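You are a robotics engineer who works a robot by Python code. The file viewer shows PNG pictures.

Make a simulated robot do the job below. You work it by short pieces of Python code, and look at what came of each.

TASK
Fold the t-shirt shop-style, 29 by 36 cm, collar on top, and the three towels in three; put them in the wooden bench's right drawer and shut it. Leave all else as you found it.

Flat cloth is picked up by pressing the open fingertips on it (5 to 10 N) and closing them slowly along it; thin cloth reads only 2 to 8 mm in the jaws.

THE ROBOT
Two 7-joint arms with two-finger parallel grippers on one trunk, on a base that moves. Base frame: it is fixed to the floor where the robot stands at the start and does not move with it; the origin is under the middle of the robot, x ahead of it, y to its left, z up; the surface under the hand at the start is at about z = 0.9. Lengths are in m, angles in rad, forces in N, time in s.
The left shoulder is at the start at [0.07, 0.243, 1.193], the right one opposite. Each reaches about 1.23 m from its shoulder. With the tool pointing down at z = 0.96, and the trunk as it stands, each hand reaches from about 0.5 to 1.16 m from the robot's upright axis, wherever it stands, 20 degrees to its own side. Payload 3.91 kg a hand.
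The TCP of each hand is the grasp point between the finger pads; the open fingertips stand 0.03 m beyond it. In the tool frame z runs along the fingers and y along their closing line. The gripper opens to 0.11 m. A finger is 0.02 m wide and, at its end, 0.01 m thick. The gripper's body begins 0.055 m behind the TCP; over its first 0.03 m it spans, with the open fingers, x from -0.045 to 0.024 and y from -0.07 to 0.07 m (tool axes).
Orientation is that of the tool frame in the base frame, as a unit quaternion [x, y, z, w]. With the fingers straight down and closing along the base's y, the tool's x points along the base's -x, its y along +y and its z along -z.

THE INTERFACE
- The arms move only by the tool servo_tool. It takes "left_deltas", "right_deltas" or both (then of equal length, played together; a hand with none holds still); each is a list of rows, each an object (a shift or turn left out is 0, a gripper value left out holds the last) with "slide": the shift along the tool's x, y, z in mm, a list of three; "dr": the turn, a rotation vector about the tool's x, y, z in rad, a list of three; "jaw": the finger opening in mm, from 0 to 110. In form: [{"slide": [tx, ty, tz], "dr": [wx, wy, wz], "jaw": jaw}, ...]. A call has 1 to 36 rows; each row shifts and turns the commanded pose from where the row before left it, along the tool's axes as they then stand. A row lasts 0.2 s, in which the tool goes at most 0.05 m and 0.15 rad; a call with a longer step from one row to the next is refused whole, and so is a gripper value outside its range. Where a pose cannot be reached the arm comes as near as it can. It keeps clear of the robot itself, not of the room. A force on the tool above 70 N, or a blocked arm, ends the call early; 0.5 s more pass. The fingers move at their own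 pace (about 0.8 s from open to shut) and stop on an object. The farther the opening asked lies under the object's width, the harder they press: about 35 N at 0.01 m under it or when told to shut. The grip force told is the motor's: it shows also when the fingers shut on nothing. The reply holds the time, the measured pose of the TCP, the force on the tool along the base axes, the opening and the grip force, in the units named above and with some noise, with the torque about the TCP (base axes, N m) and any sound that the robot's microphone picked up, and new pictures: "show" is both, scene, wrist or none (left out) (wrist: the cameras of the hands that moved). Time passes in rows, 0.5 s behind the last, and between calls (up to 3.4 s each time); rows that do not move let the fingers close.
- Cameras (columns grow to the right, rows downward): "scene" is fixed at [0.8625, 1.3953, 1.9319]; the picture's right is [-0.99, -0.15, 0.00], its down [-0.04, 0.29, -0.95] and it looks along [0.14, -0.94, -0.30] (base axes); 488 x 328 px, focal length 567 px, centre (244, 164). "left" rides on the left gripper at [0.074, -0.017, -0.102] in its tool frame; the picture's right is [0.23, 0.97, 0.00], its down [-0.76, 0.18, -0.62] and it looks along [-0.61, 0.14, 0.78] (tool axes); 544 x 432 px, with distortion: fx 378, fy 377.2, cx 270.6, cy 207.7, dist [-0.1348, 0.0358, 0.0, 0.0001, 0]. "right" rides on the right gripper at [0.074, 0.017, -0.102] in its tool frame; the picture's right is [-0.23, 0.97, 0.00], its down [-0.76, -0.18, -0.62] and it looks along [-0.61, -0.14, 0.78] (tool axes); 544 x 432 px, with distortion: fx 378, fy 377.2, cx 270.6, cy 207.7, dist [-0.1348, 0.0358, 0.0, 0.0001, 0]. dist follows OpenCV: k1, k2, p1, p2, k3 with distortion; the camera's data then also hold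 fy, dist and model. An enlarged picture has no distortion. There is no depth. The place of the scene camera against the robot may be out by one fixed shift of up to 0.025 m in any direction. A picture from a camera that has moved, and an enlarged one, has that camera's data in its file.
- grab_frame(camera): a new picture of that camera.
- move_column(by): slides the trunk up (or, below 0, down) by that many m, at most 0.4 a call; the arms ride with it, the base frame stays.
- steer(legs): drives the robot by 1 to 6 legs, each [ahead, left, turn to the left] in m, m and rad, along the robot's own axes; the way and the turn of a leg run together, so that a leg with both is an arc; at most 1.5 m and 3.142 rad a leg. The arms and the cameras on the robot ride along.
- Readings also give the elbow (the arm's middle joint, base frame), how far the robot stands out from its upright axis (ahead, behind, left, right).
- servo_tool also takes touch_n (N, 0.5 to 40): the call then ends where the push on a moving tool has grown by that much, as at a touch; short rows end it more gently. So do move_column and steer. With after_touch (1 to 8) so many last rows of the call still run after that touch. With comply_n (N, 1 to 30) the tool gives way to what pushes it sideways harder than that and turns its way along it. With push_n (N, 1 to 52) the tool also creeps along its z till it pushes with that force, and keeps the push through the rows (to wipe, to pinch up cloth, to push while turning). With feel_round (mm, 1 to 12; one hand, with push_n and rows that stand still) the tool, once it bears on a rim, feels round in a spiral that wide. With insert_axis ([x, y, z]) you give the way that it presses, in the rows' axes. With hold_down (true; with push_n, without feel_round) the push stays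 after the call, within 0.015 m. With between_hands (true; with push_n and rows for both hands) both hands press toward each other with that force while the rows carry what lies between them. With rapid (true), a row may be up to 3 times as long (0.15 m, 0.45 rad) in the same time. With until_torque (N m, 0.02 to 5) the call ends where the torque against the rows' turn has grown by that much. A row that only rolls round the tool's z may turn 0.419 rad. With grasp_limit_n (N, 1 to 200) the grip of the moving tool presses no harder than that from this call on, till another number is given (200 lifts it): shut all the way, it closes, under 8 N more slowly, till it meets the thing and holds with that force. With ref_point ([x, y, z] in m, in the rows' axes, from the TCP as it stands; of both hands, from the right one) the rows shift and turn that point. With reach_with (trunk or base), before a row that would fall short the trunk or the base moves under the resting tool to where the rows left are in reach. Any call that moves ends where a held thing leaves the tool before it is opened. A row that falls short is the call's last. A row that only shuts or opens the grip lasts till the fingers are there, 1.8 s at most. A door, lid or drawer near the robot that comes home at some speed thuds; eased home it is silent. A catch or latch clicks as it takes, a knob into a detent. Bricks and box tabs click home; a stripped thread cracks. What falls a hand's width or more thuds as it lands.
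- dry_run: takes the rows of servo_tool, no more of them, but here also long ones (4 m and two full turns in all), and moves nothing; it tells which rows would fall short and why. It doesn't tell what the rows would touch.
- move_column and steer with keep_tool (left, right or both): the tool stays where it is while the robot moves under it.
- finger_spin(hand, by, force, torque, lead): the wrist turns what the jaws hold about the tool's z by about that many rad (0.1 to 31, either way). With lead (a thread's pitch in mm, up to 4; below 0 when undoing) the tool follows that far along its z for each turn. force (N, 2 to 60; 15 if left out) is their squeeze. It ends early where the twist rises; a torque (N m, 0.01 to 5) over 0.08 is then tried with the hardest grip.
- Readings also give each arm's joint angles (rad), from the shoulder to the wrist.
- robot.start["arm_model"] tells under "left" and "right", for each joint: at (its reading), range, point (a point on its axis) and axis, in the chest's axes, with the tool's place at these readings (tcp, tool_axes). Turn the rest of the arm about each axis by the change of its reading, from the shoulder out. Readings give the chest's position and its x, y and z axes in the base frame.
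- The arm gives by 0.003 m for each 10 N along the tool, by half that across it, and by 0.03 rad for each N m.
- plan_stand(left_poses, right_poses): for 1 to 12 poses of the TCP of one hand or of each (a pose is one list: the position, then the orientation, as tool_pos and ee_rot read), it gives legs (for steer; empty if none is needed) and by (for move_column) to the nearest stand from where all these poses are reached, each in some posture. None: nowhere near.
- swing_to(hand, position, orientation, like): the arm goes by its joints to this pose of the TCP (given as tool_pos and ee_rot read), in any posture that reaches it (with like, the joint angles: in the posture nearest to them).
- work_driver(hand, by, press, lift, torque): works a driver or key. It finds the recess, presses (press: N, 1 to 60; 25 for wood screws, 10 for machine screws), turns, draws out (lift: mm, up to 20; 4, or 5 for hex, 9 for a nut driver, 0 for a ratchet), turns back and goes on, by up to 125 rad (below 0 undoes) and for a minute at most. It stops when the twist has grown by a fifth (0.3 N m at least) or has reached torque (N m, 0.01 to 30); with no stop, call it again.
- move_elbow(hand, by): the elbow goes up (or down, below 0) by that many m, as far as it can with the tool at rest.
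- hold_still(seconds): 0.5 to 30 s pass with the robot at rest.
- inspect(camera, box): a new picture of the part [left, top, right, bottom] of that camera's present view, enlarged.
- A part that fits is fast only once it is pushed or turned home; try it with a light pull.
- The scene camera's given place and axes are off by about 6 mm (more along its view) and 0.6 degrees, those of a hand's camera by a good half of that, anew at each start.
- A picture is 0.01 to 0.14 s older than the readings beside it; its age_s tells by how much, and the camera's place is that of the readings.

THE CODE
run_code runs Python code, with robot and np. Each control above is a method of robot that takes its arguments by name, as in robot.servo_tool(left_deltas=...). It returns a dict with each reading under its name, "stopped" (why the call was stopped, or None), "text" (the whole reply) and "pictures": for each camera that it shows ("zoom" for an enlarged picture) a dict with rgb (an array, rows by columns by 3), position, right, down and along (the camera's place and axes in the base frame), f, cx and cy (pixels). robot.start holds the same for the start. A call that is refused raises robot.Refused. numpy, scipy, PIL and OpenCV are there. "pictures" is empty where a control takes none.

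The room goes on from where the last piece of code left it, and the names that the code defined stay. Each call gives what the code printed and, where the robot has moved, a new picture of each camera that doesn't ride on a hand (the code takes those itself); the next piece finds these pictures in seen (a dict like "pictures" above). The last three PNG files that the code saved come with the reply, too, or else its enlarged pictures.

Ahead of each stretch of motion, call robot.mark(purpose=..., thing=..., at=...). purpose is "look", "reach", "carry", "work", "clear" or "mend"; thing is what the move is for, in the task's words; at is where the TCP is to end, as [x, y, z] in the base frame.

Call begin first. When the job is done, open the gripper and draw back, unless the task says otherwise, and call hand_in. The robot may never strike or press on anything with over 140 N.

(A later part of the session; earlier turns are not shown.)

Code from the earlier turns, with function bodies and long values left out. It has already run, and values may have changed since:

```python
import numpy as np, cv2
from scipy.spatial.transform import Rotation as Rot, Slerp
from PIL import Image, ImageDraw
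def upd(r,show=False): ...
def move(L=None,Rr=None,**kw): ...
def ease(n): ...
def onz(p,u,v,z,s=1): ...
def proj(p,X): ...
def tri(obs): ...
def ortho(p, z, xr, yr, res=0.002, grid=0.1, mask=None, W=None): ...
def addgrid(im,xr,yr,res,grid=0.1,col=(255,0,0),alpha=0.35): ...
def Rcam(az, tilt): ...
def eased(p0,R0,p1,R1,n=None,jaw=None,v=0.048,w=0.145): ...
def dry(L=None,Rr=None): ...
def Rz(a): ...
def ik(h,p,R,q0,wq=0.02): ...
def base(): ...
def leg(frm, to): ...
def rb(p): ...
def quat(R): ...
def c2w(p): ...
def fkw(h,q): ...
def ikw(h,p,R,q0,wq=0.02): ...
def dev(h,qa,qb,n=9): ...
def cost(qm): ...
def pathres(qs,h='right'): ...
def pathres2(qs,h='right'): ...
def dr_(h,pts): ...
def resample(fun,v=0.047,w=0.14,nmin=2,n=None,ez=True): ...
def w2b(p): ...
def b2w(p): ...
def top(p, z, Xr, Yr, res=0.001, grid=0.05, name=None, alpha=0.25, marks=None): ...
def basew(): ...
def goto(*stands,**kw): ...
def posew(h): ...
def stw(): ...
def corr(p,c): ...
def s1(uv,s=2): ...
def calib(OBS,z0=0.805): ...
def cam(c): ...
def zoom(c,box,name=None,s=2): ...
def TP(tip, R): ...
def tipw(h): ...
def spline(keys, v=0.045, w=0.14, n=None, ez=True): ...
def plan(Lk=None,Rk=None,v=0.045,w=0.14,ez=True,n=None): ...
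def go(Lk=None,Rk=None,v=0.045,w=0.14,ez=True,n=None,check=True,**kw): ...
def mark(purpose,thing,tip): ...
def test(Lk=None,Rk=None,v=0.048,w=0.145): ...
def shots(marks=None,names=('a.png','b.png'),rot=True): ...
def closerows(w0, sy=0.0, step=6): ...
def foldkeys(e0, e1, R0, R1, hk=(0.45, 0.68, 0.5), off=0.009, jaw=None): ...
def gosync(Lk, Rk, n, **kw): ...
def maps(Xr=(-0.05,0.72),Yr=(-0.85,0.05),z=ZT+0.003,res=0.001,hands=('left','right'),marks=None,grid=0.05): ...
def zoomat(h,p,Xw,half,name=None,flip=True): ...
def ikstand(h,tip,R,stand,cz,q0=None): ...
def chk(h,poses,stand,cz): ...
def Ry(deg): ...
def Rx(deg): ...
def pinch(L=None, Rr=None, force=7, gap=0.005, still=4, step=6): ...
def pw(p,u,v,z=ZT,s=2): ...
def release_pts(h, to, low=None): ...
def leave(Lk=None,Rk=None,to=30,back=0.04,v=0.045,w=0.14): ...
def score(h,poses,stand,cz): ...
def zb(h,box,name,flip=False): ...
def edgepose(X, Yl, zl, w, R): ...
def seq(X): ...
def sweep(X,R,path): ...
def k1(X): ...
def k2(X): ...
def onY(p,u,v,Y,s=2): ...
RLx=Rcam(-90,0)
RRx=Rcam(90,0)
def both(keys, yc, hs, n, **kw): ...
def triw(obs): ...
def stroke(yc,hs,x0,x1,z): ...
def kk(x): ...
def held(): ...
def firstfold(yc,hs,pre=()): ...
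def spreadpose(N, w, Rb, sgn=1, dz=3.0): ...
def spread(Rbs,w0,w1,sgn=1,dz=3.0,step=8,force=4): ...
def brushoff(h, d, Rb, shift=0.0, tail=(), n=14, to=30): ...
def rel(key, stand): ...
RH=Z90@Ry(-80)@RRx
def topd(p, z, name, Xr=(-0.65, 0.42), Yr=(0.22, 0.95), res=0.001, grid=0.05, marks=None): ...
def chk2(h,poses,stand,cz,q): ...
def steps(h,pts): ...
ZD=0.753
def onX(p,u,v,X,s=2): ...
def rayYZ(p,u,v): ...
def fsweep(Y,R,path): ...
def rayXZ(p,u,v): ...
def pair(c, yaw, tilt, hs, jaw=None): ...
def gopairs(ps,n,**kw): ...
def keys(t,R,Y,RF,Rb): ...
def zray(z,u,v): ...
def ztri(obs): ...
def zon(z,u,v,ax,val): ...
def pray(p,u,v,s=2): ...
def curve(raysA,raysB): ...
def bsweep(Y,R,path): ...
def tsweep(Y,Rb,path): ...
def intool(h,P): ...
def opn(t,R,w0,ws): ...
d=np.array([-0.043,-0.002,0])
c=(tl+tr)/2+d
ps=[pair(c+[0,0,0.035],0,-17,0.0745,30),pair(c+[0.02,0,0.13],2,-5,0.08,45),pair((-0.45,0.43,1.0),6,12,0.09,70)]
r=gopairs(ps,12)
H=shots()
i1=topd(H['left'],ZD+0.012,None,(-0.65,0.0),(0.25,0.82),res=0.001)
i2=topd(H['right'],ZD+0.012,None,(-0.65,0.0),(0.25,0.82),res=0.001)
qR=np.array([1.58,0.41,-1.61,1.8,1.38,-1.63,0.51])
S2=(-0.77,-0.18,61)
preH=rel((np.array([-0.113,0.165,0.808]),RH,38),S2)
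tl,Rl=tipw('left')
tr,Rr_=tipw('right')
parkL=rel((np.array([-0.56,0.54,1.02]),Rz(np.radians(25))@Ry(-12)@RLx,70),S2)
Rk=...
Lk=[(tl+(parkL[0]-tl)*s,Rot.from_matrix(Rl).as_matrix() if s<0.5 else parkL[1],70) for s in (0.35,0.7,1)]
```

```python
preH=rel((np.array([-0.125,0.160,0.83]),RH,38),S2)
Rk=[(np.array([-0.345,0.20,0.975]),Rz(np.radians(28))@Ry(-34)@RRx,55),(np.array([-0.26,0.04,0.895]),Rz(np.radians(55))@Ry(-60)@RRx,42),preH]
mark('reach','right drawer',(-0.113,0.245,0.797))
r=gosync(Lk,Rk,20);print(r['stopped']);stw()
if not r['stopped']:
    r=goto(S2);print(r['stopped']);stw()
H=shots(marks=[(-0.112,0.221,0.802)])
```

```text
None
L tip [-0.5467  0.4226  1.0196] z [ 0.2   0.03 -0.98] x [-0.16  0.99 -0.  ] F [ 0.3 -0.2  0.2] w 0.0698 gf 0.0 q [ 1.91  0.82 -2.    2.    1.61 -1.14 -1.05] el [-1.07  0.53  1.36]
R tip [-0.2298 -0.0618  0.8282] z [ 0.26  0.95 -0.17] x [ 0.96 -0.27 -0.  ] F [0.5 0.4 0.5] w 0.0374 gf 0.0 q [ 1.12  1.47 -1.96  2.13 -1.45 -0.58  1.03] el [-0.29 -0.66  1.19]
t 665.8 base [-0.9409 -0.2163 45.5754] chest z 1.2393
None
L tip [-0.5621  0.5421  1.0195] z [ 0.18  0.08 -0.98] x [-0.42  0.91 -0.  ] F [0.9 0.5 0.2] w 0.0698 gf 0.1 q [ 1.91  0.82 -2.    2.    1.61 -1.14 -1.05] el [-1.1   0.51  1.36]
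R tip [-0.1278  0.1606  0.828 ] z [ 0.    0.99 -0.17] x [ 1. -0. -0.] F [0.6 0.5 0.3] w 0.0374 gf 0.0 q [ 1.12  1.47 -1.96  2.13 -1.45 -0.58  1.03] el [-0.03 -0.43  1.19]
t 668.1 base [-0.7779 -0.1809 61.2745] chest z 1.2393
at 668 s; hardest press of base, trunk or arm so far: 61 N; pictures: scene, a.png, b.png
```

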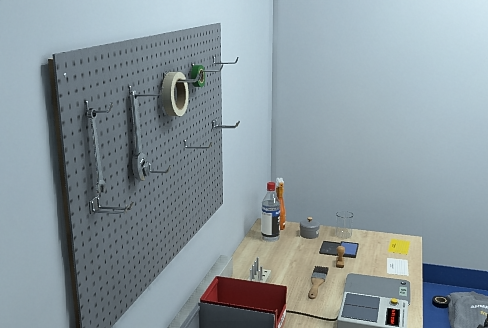

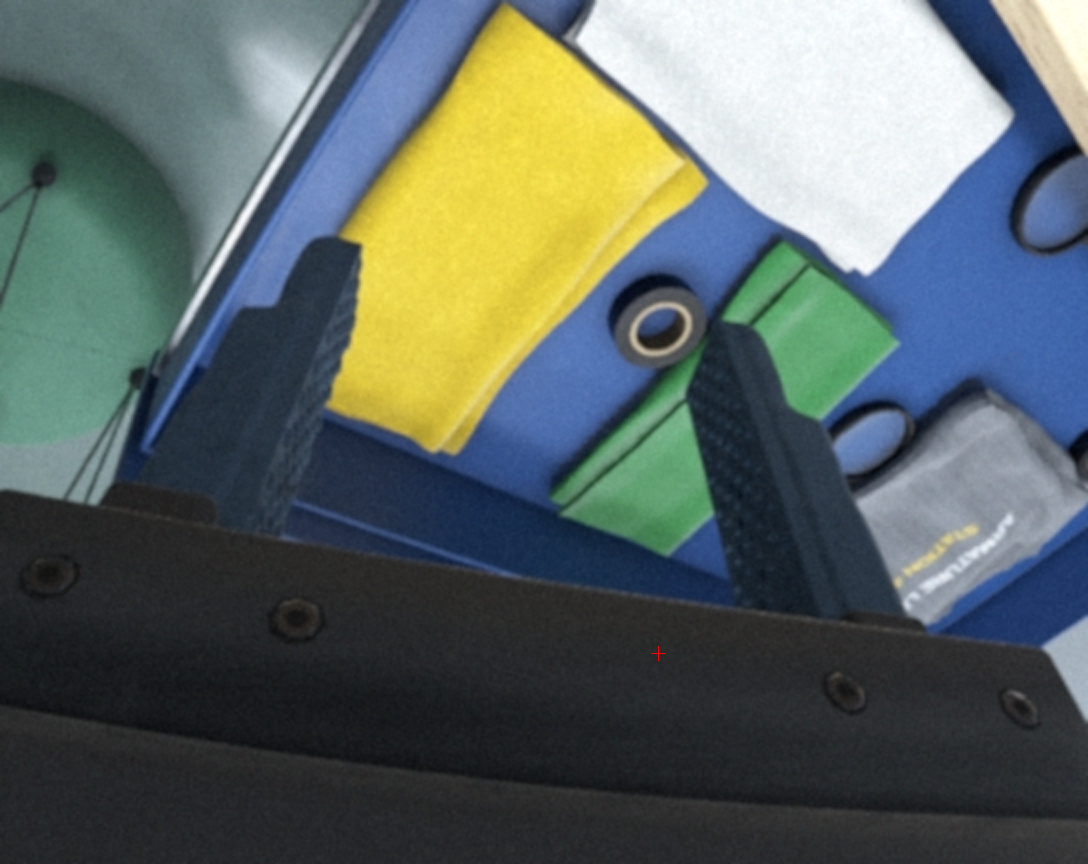

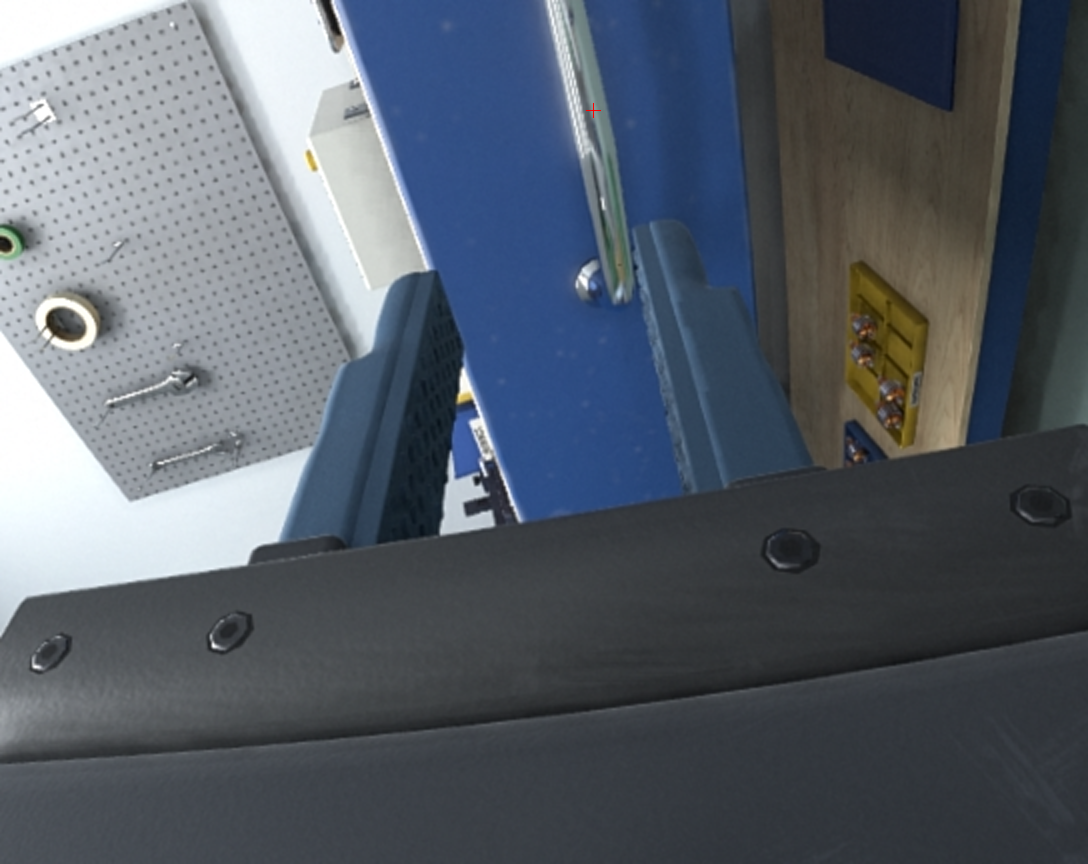

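```python
r=go(None,[(np.array([-0.117,0.195,0.808]),RH,38),(np.array([-0.113,0.244,0.7975]),RH,38)],n=7);print(r['stopped'])
t,R=tipw('right');print(t)
if not r['stopped']:
    r=move(None,[(*TP(np.array([-0.113,0.244,0.7975]),RH),0)]);print(r['stopped'])
stw()
H=shots()
```

```text
None
[-0.1135  0.2436  0.7984]
None
L tip [-0.5628  0.5418  1.0198] z [ 0.18  0.08 -0.98] x [-0.42  0.91 -0.  ] F [0.6 0.1 0. ] w 0.0698 gf 0.0 q [ 1.91  0.82 -2.    2.    1.6  -1.14 -1.05] el [-1.1   0.51  1.36]
R tip [-0.1132  0.244   0.7975] z [ 0.    0.98 -0.18] x [1.   0.   0.01] F [-0.5  0.   2.2] w 0.0108 gf 34.9 q [ 1.14  1.3  -1.94  1.99 -1.35 -0.58  0.99] el [-0.01 -0.35  1.16]
t 670.8 base [-0.778  -0.181  61.2745] chest z 1.2396
at 671 s; hardest press of base, trunk or arm so far: 61 N; pictures: scene, a.png, b.png
```

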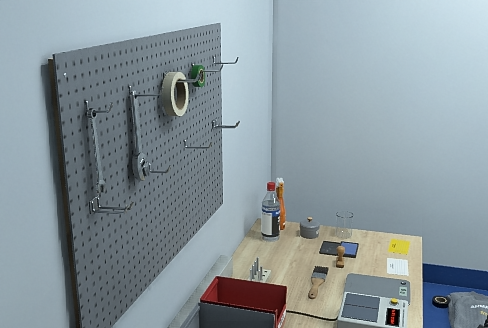

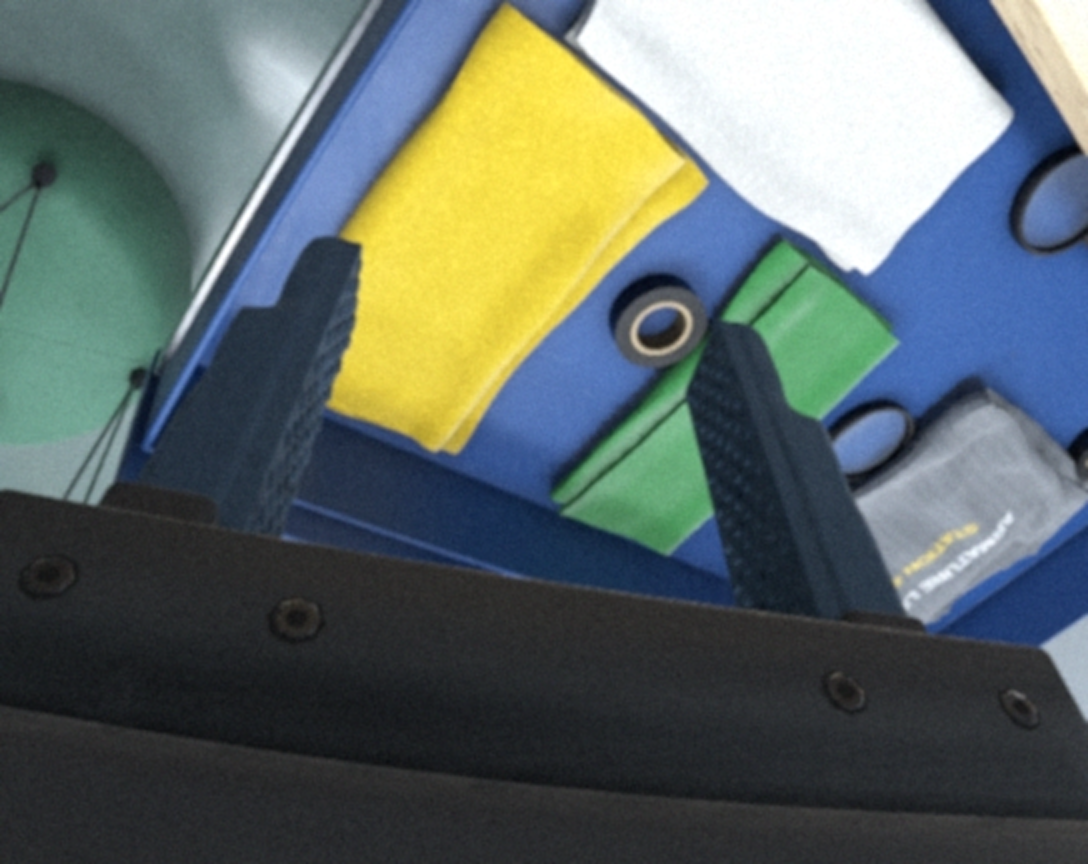

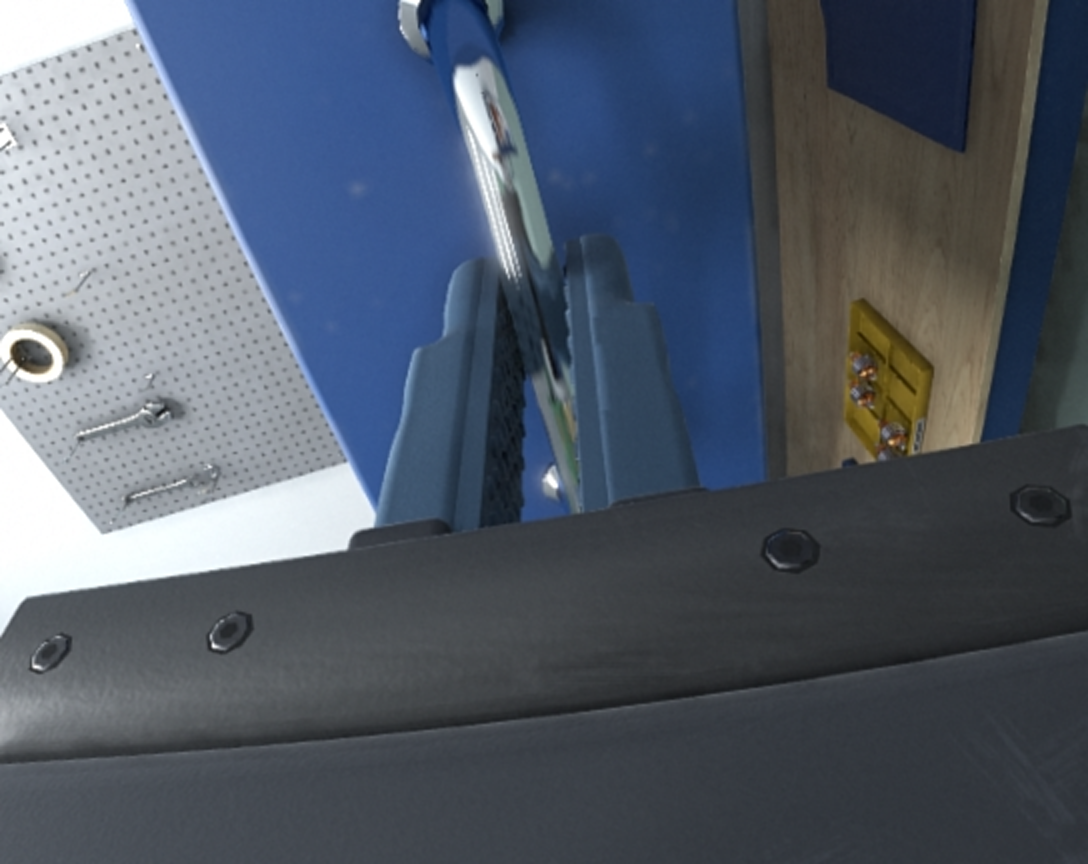

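```python
mark('work','right drawer',(-0.111,0.7306,0.798))
t,R=tipw('right');e=np.array([-0.1112,0.705,0.798])
pts=[(*TP(t+(e-t)*u,R),None) for u in np.clip(ease(24),0,1)]
print(dry(None,pts)['text'])
r=move(None,pts,comply_n=8);print(r['stopped']);stw()
print([l for l in r['text'].split('\n') if 'sound' in l.lower() or 'heard' in l.lower()])
H=shots()
```

```text
every row is in reach
None
L tip [-0.5637  0.5423  1.0197] z [ 0.19  0.08 -0.98] x [-0.42  0.91 -0.  ] F [0.3 0.3 0.2] w 0.0698 gf 0.2 q [ 1.92  0.82 -2.    2.01  1.6  -1.14 -1.04] el [-1.1   0.5   1.36]
R tip [-0.1111  0.7059  0.7978] z [-0.01  0.98 -0.18] x [1.   0.01 0.01] F [ 1.5 -3.3  3.7] w 0.0108 gf 35.1 q [ 1.13  0.55 -1.57  1.12 -1.36 -0.22  1.13] el [-0.1   0.02  1.03]
t 676.0 base [-0.778  -0.181  61.2745] chest z 1.2395
[]
at 676 s; hardest press of base, trunk or arm so far: 61 N; pictures: scene, a.png, b.png
```

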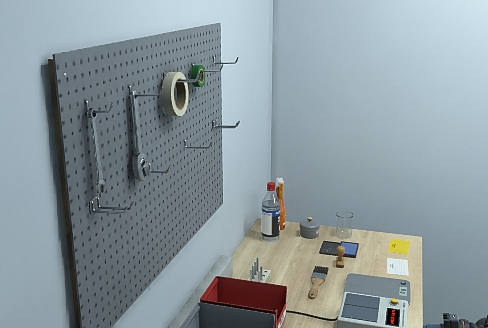

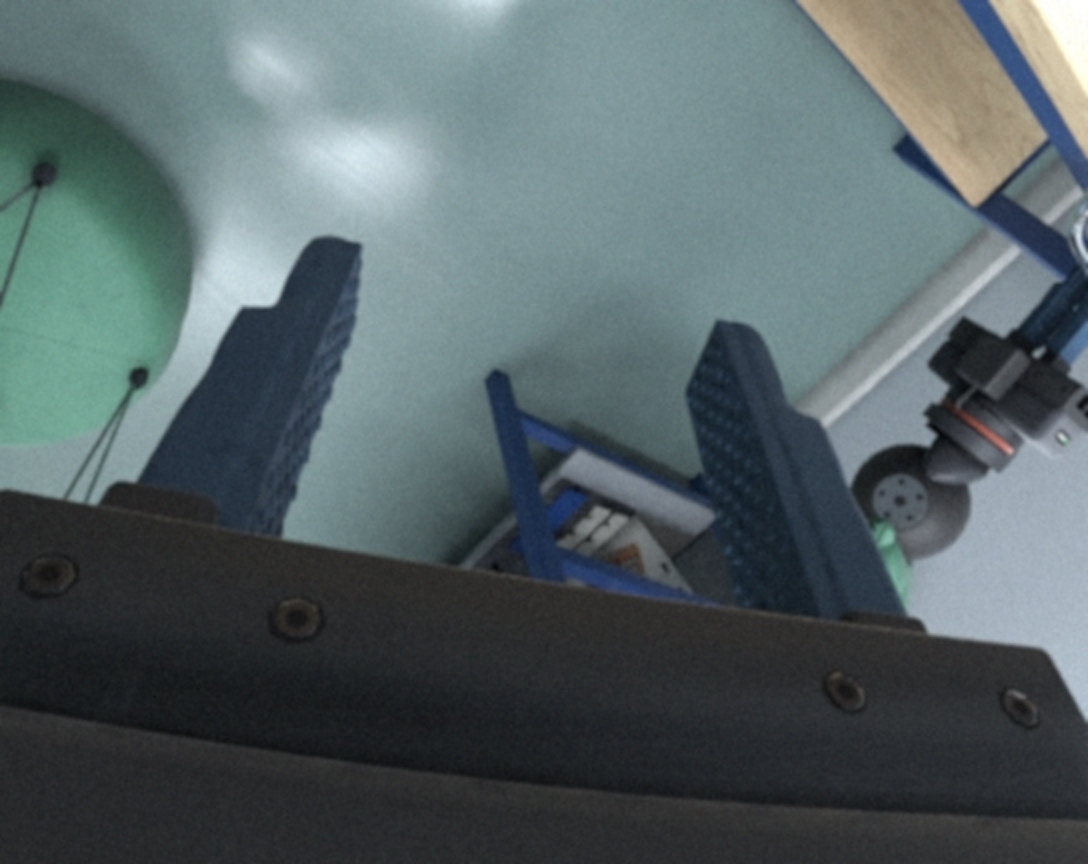

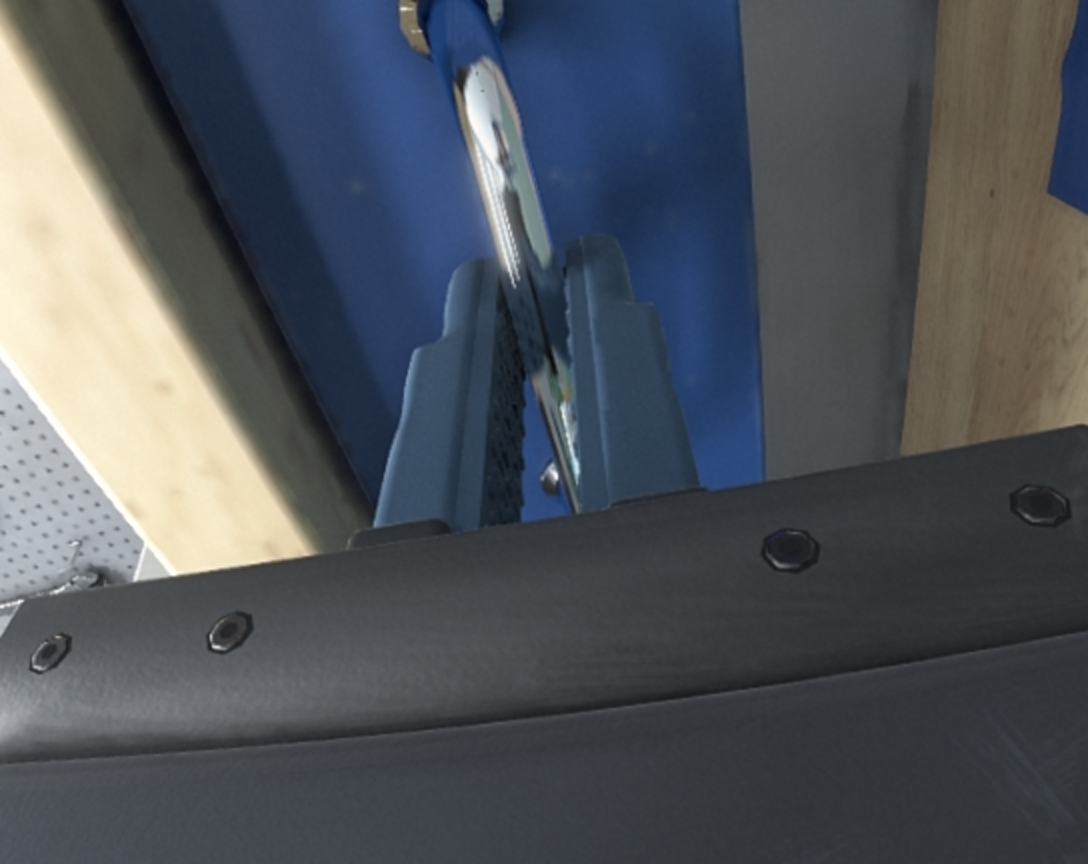

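```python
t,R=tipw('right')
pts=[(*TP(np.array([t[0],y,t[2]]),R),None) for y in (0.711,0.717,0.722,0.726,0.729,0.7315,0.734,0.7365,0.739)]
r=move(None,pts,touch_n=9);print(r['text']);stw()
```

```text
STOPPED: stopped in row 4 (right hand): the force on the tool changed by as much as was asked; the commanded pose now lies on the row's line, as far along as the tool got
time: 677.4
left_tool_pos: [0.4243, 0.1261, 1.0488]
left_ee_rot: [0.983, 0.15, 0.015, 0.102]
left_ft_force: [0.1, -0.5, 0.4]
left_torque: [0.07, 0.01, 0.01]
left_grip_width: 0.0698
left_finger_force: 0.1
left_joint angles: [1.92, 0.82, -1.995, 2.016, 1.6, -1.14, -1.038]
left_elbow: [0.458, 0.655, 1.36]
right_tool_pos: [0.519, -0.3495, 0.8032]
right_ee_rot: [-0.512, 0.573, -0.483, 0.421]
right_ft_force: [13.2, -6.2, -2.7]
right_torque: [-0.2, 0.11, -0.17]
right_grip_width: 0.0108
right_finger_force: 35.0
right_joint angles: [1.133, 0.515, -1.557, 1.061, -1.431, -0.202, 1.189]
right_elbow: [-0.137, -0.262, 1.033]
right joints allow a turn about the tool's z of: [1.745, -4.538]
trunk travel left (down, up): [-0.685, 0.255]
robot x, y, heading: [-0.2634, 0.4281, -0.634]
stands out: [1.12, 0.27, 0.71, 0.56]
chest position: [-0.2533, 0.4177, 1.2394]
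chest axes: [[0.8037, -0.595, -0.0122], [0.595, 0.8037, -0.0006], [0.0102, -0.0068, 0.9999]]
heard: click
hardest press of base, trunk or arm so far: 61 N
stops so far: 1
stopped in row 4 (right hand): the force on the tool changed by as much as was asked; the commanded pose now lies on the row's line, as far along as the tool got
L tip [-0.564   0.5433  1.0194] z [ 0.19  0.09 -0.98] x [-0.42  0.91 -0.  ] F [0.5 0.2 0.4] w 0.0698 gf 0.1 q [ 1.92  0.82 -2.    2.02  1.6  -1.14 -1.04] el [-1.1   0.5   1.36]
R tip [-0.111   0.727   0.7978] z [-0.01  0.98 -0.18] x [1.   0.01 0.01] F [ 4.4 13.9 -2.7] w 0.0108 gf 35.0 q [ 1.13  0.52 -1.56  1.06 -1.43 -0.2   1.19] el [-0.11  0.04  1.03]
t 677.4 base [-0.778  -0.1809 61.2745] chest z 1.2394
at 677 s; hardest press of base, trunk or arm so far: 61 N; pictures: scene
```

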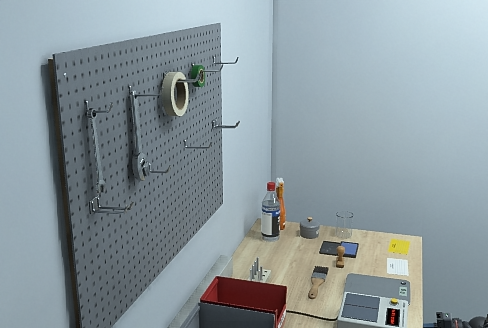

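```python
t,R=tipw('right')
pts=[(*TP(np.array([t[0],y,t[2]]),R),None) for y in (0.7285,0.730,0.7315)]
r=move(None,pts);print(r['stopped'],[l for l in r['text'].split('\n') if 'heard' in l]);stw()
```

```text
None []
L tip [-0.5636  0.5426  1.0194] z [ 0.19  0.08 -0.98] x [-0.42  0.91 -0.  ] F [ 0.  -0.1  0.3] w 0.0698 gf 0.0 q [ 1.92  0.82 -2.    2.01  1.6  -1.14 -1.04] el [-1.1   0.5   1.36]
R tip [-0.111   0.7277  0.7979] z [-0.01  0.98 -0.18] x [1.   0.01 0.01] F [3.4 5.3 0.5] w 0.0108 gf 34.8 q [ 1.13  0.51 -1.56  1.05 -1.46 -0.21  1.22] el [-0.11  0.04  1.03]
t 678.4 base [-0.778  -0.1811 61.1599] chest z 1.2395
at 678 s; hardest press of base, trunk or arm so far: 61 N; pictures: scene
```

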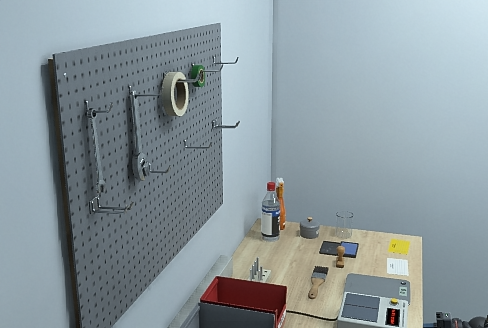

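```python
r=upd(robot.servo_tool(right_deltas=[{'slide':[0,-0.4,2.2]},{'slide':[0,-0.4,2.2]},{'slide':[0,-0.3,1.6]}]));print(r['stopped'],[l for l in r['text'].split('\n') if 'heard' in l]);stw()
```

```text
None []
L tip [-0.5635  0.542   1.0197] z [ 0.19  0.08 -0.98] x [-0.42  0.91 -0.  ] F [0.4 0.2 0. ] w 0.0698 gf 0.0 q [ 1.92  0.82 -2.    2.01  1.6  -1.14 -1.04] el [-1.1   0.5   1.36]
R tip [-0.111   0.729   0.7979] z [-0.01  0.98 -0.18] x [1.   0.01 0.01] F [ 0.9 -6.1  0.8] w 0.0108 gf 34.9 q [ 1.13  0.5  -1.56  1.04 -1.48 -0.2   1.25] el [-0.11  0.04  1.03]
t 679.3 base [-0.7781 -0.1811 61.1599] chest z 1.2395
at 679 s; hardest press of base, trunk or arm so far: 61 N; pictures: scene
```

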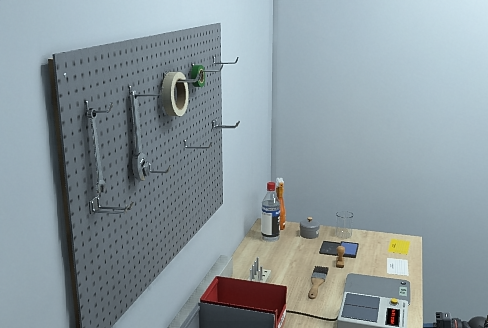

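```python
mark('clear','right drawer',(-0.17,0.48,0.85))
t,R=tipw('right')
r=upd(robot.servo_tool(right_deltas=[{'jaw':40}]));print(r['stopped'],r['right_grip_width'])
r=go(None,[(np.array([-0.111,0.675,0.807]),RH,40),(np.array([-0.17,0.48,0.85]),Rz(np.radians(-8))@RH,70)],n=10);print(r['stopped'],[l for l in r['text'].split('\n') if 'heard' in l]);stw()
H=shots(marks=[(-0.111,0.706,0.802)])
zs=zoom('scene',[230,170,470,328]);Image.fromarray(zs['rgb']).resize((1088,716),Image.LANCZOS).save('c.png')
```

```text
None 0.04
None []
L tip [-0.5628  0.5424  1.0193] z [ 0.19  0.08 -0.98] x [-0.42  0.91 -0.  ] F [ 0.3 -0.1  0. ] w 0.0698 gf 0.1 q [ 1.92  0.82 -2.    2.01  1.6  -1.14 -1.04] el [-1.1   0.5   1.36]
R tip [-0.1735  0.4823  0.8489] z [ 0.14  0.97 -0.18] x [ 0.99 -0.14 -0.  ] F [0.2 0.5 0.6] w 0.0698 gf 0.0 q [ 1.23  0.92 -1.82  1.85 -0.63 -0.69  0.47] el [-0.01 -0.14  1.11]
t 684.1 base [-0.778  -0.181  61.2745] chest z 1.2398
at 684 s; hardest press of base, trunk or arm so far: 61 N; pictures: scene, a.png, b.png, c.png
```

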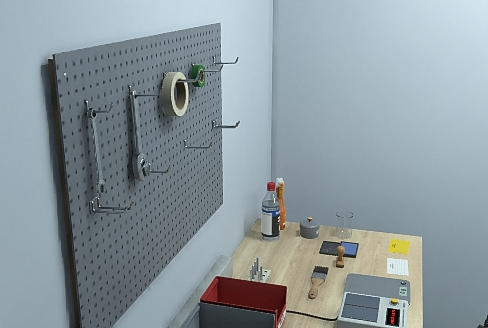

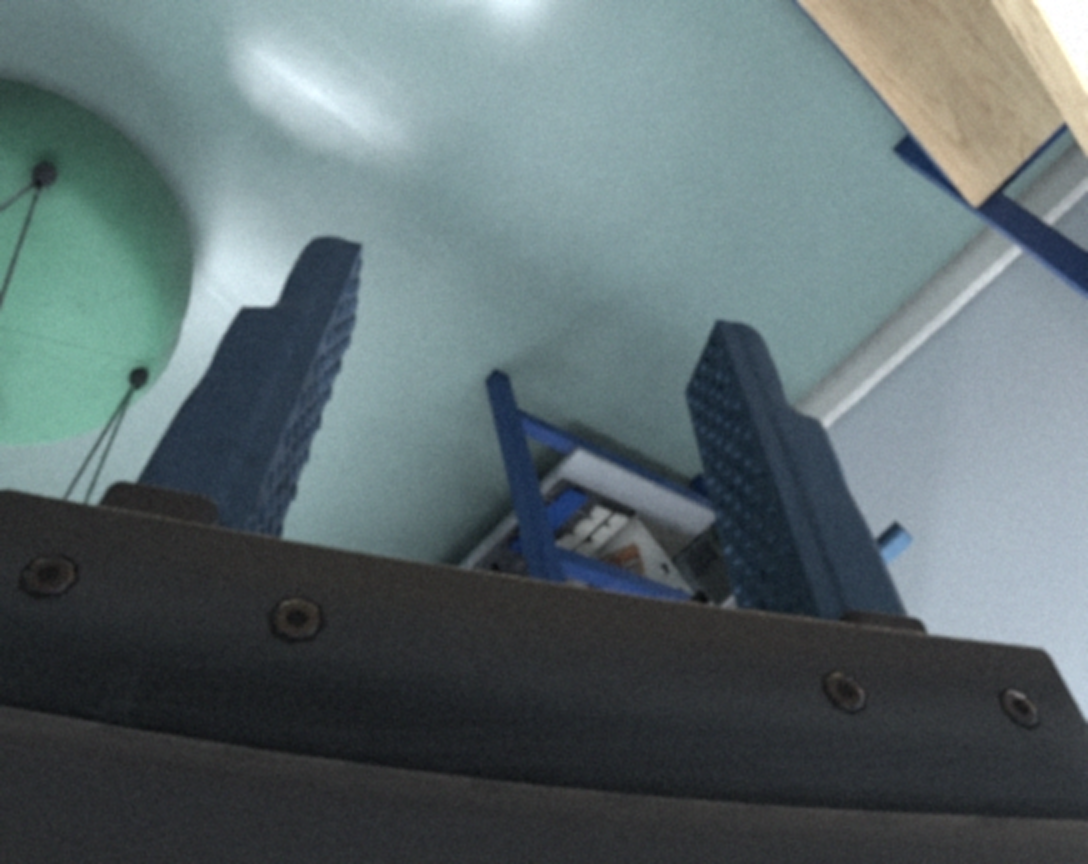

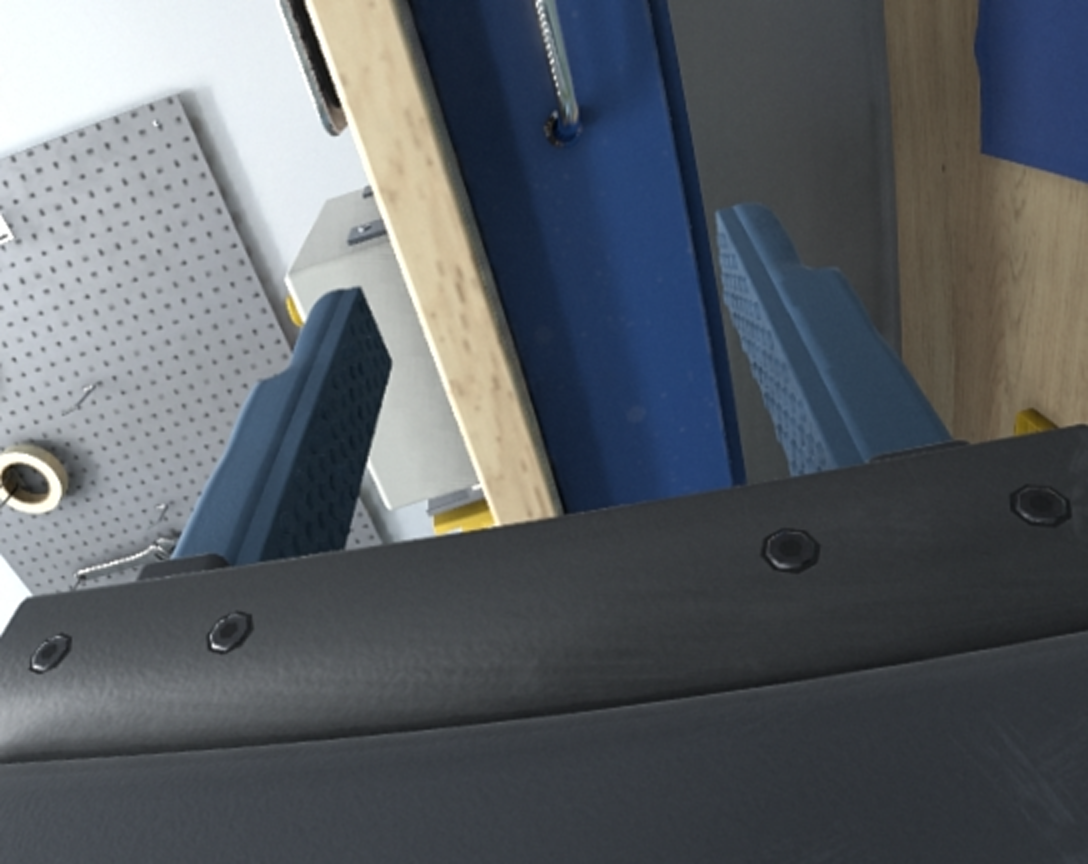

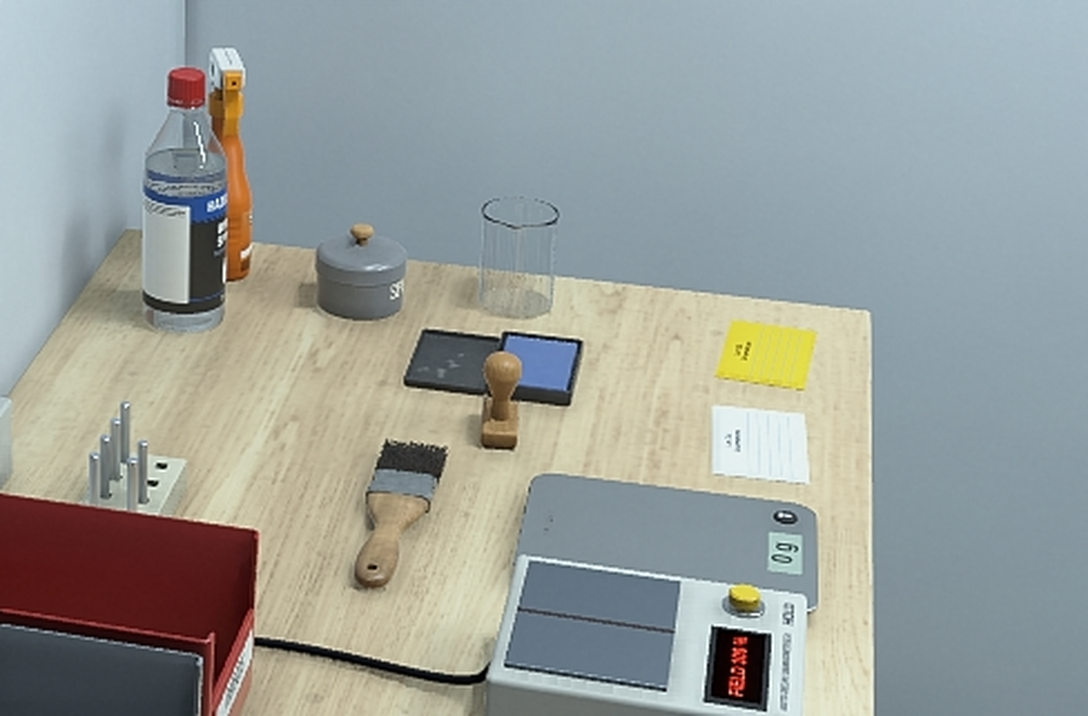

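Request:
hand_in()

```text
Handed in.
```

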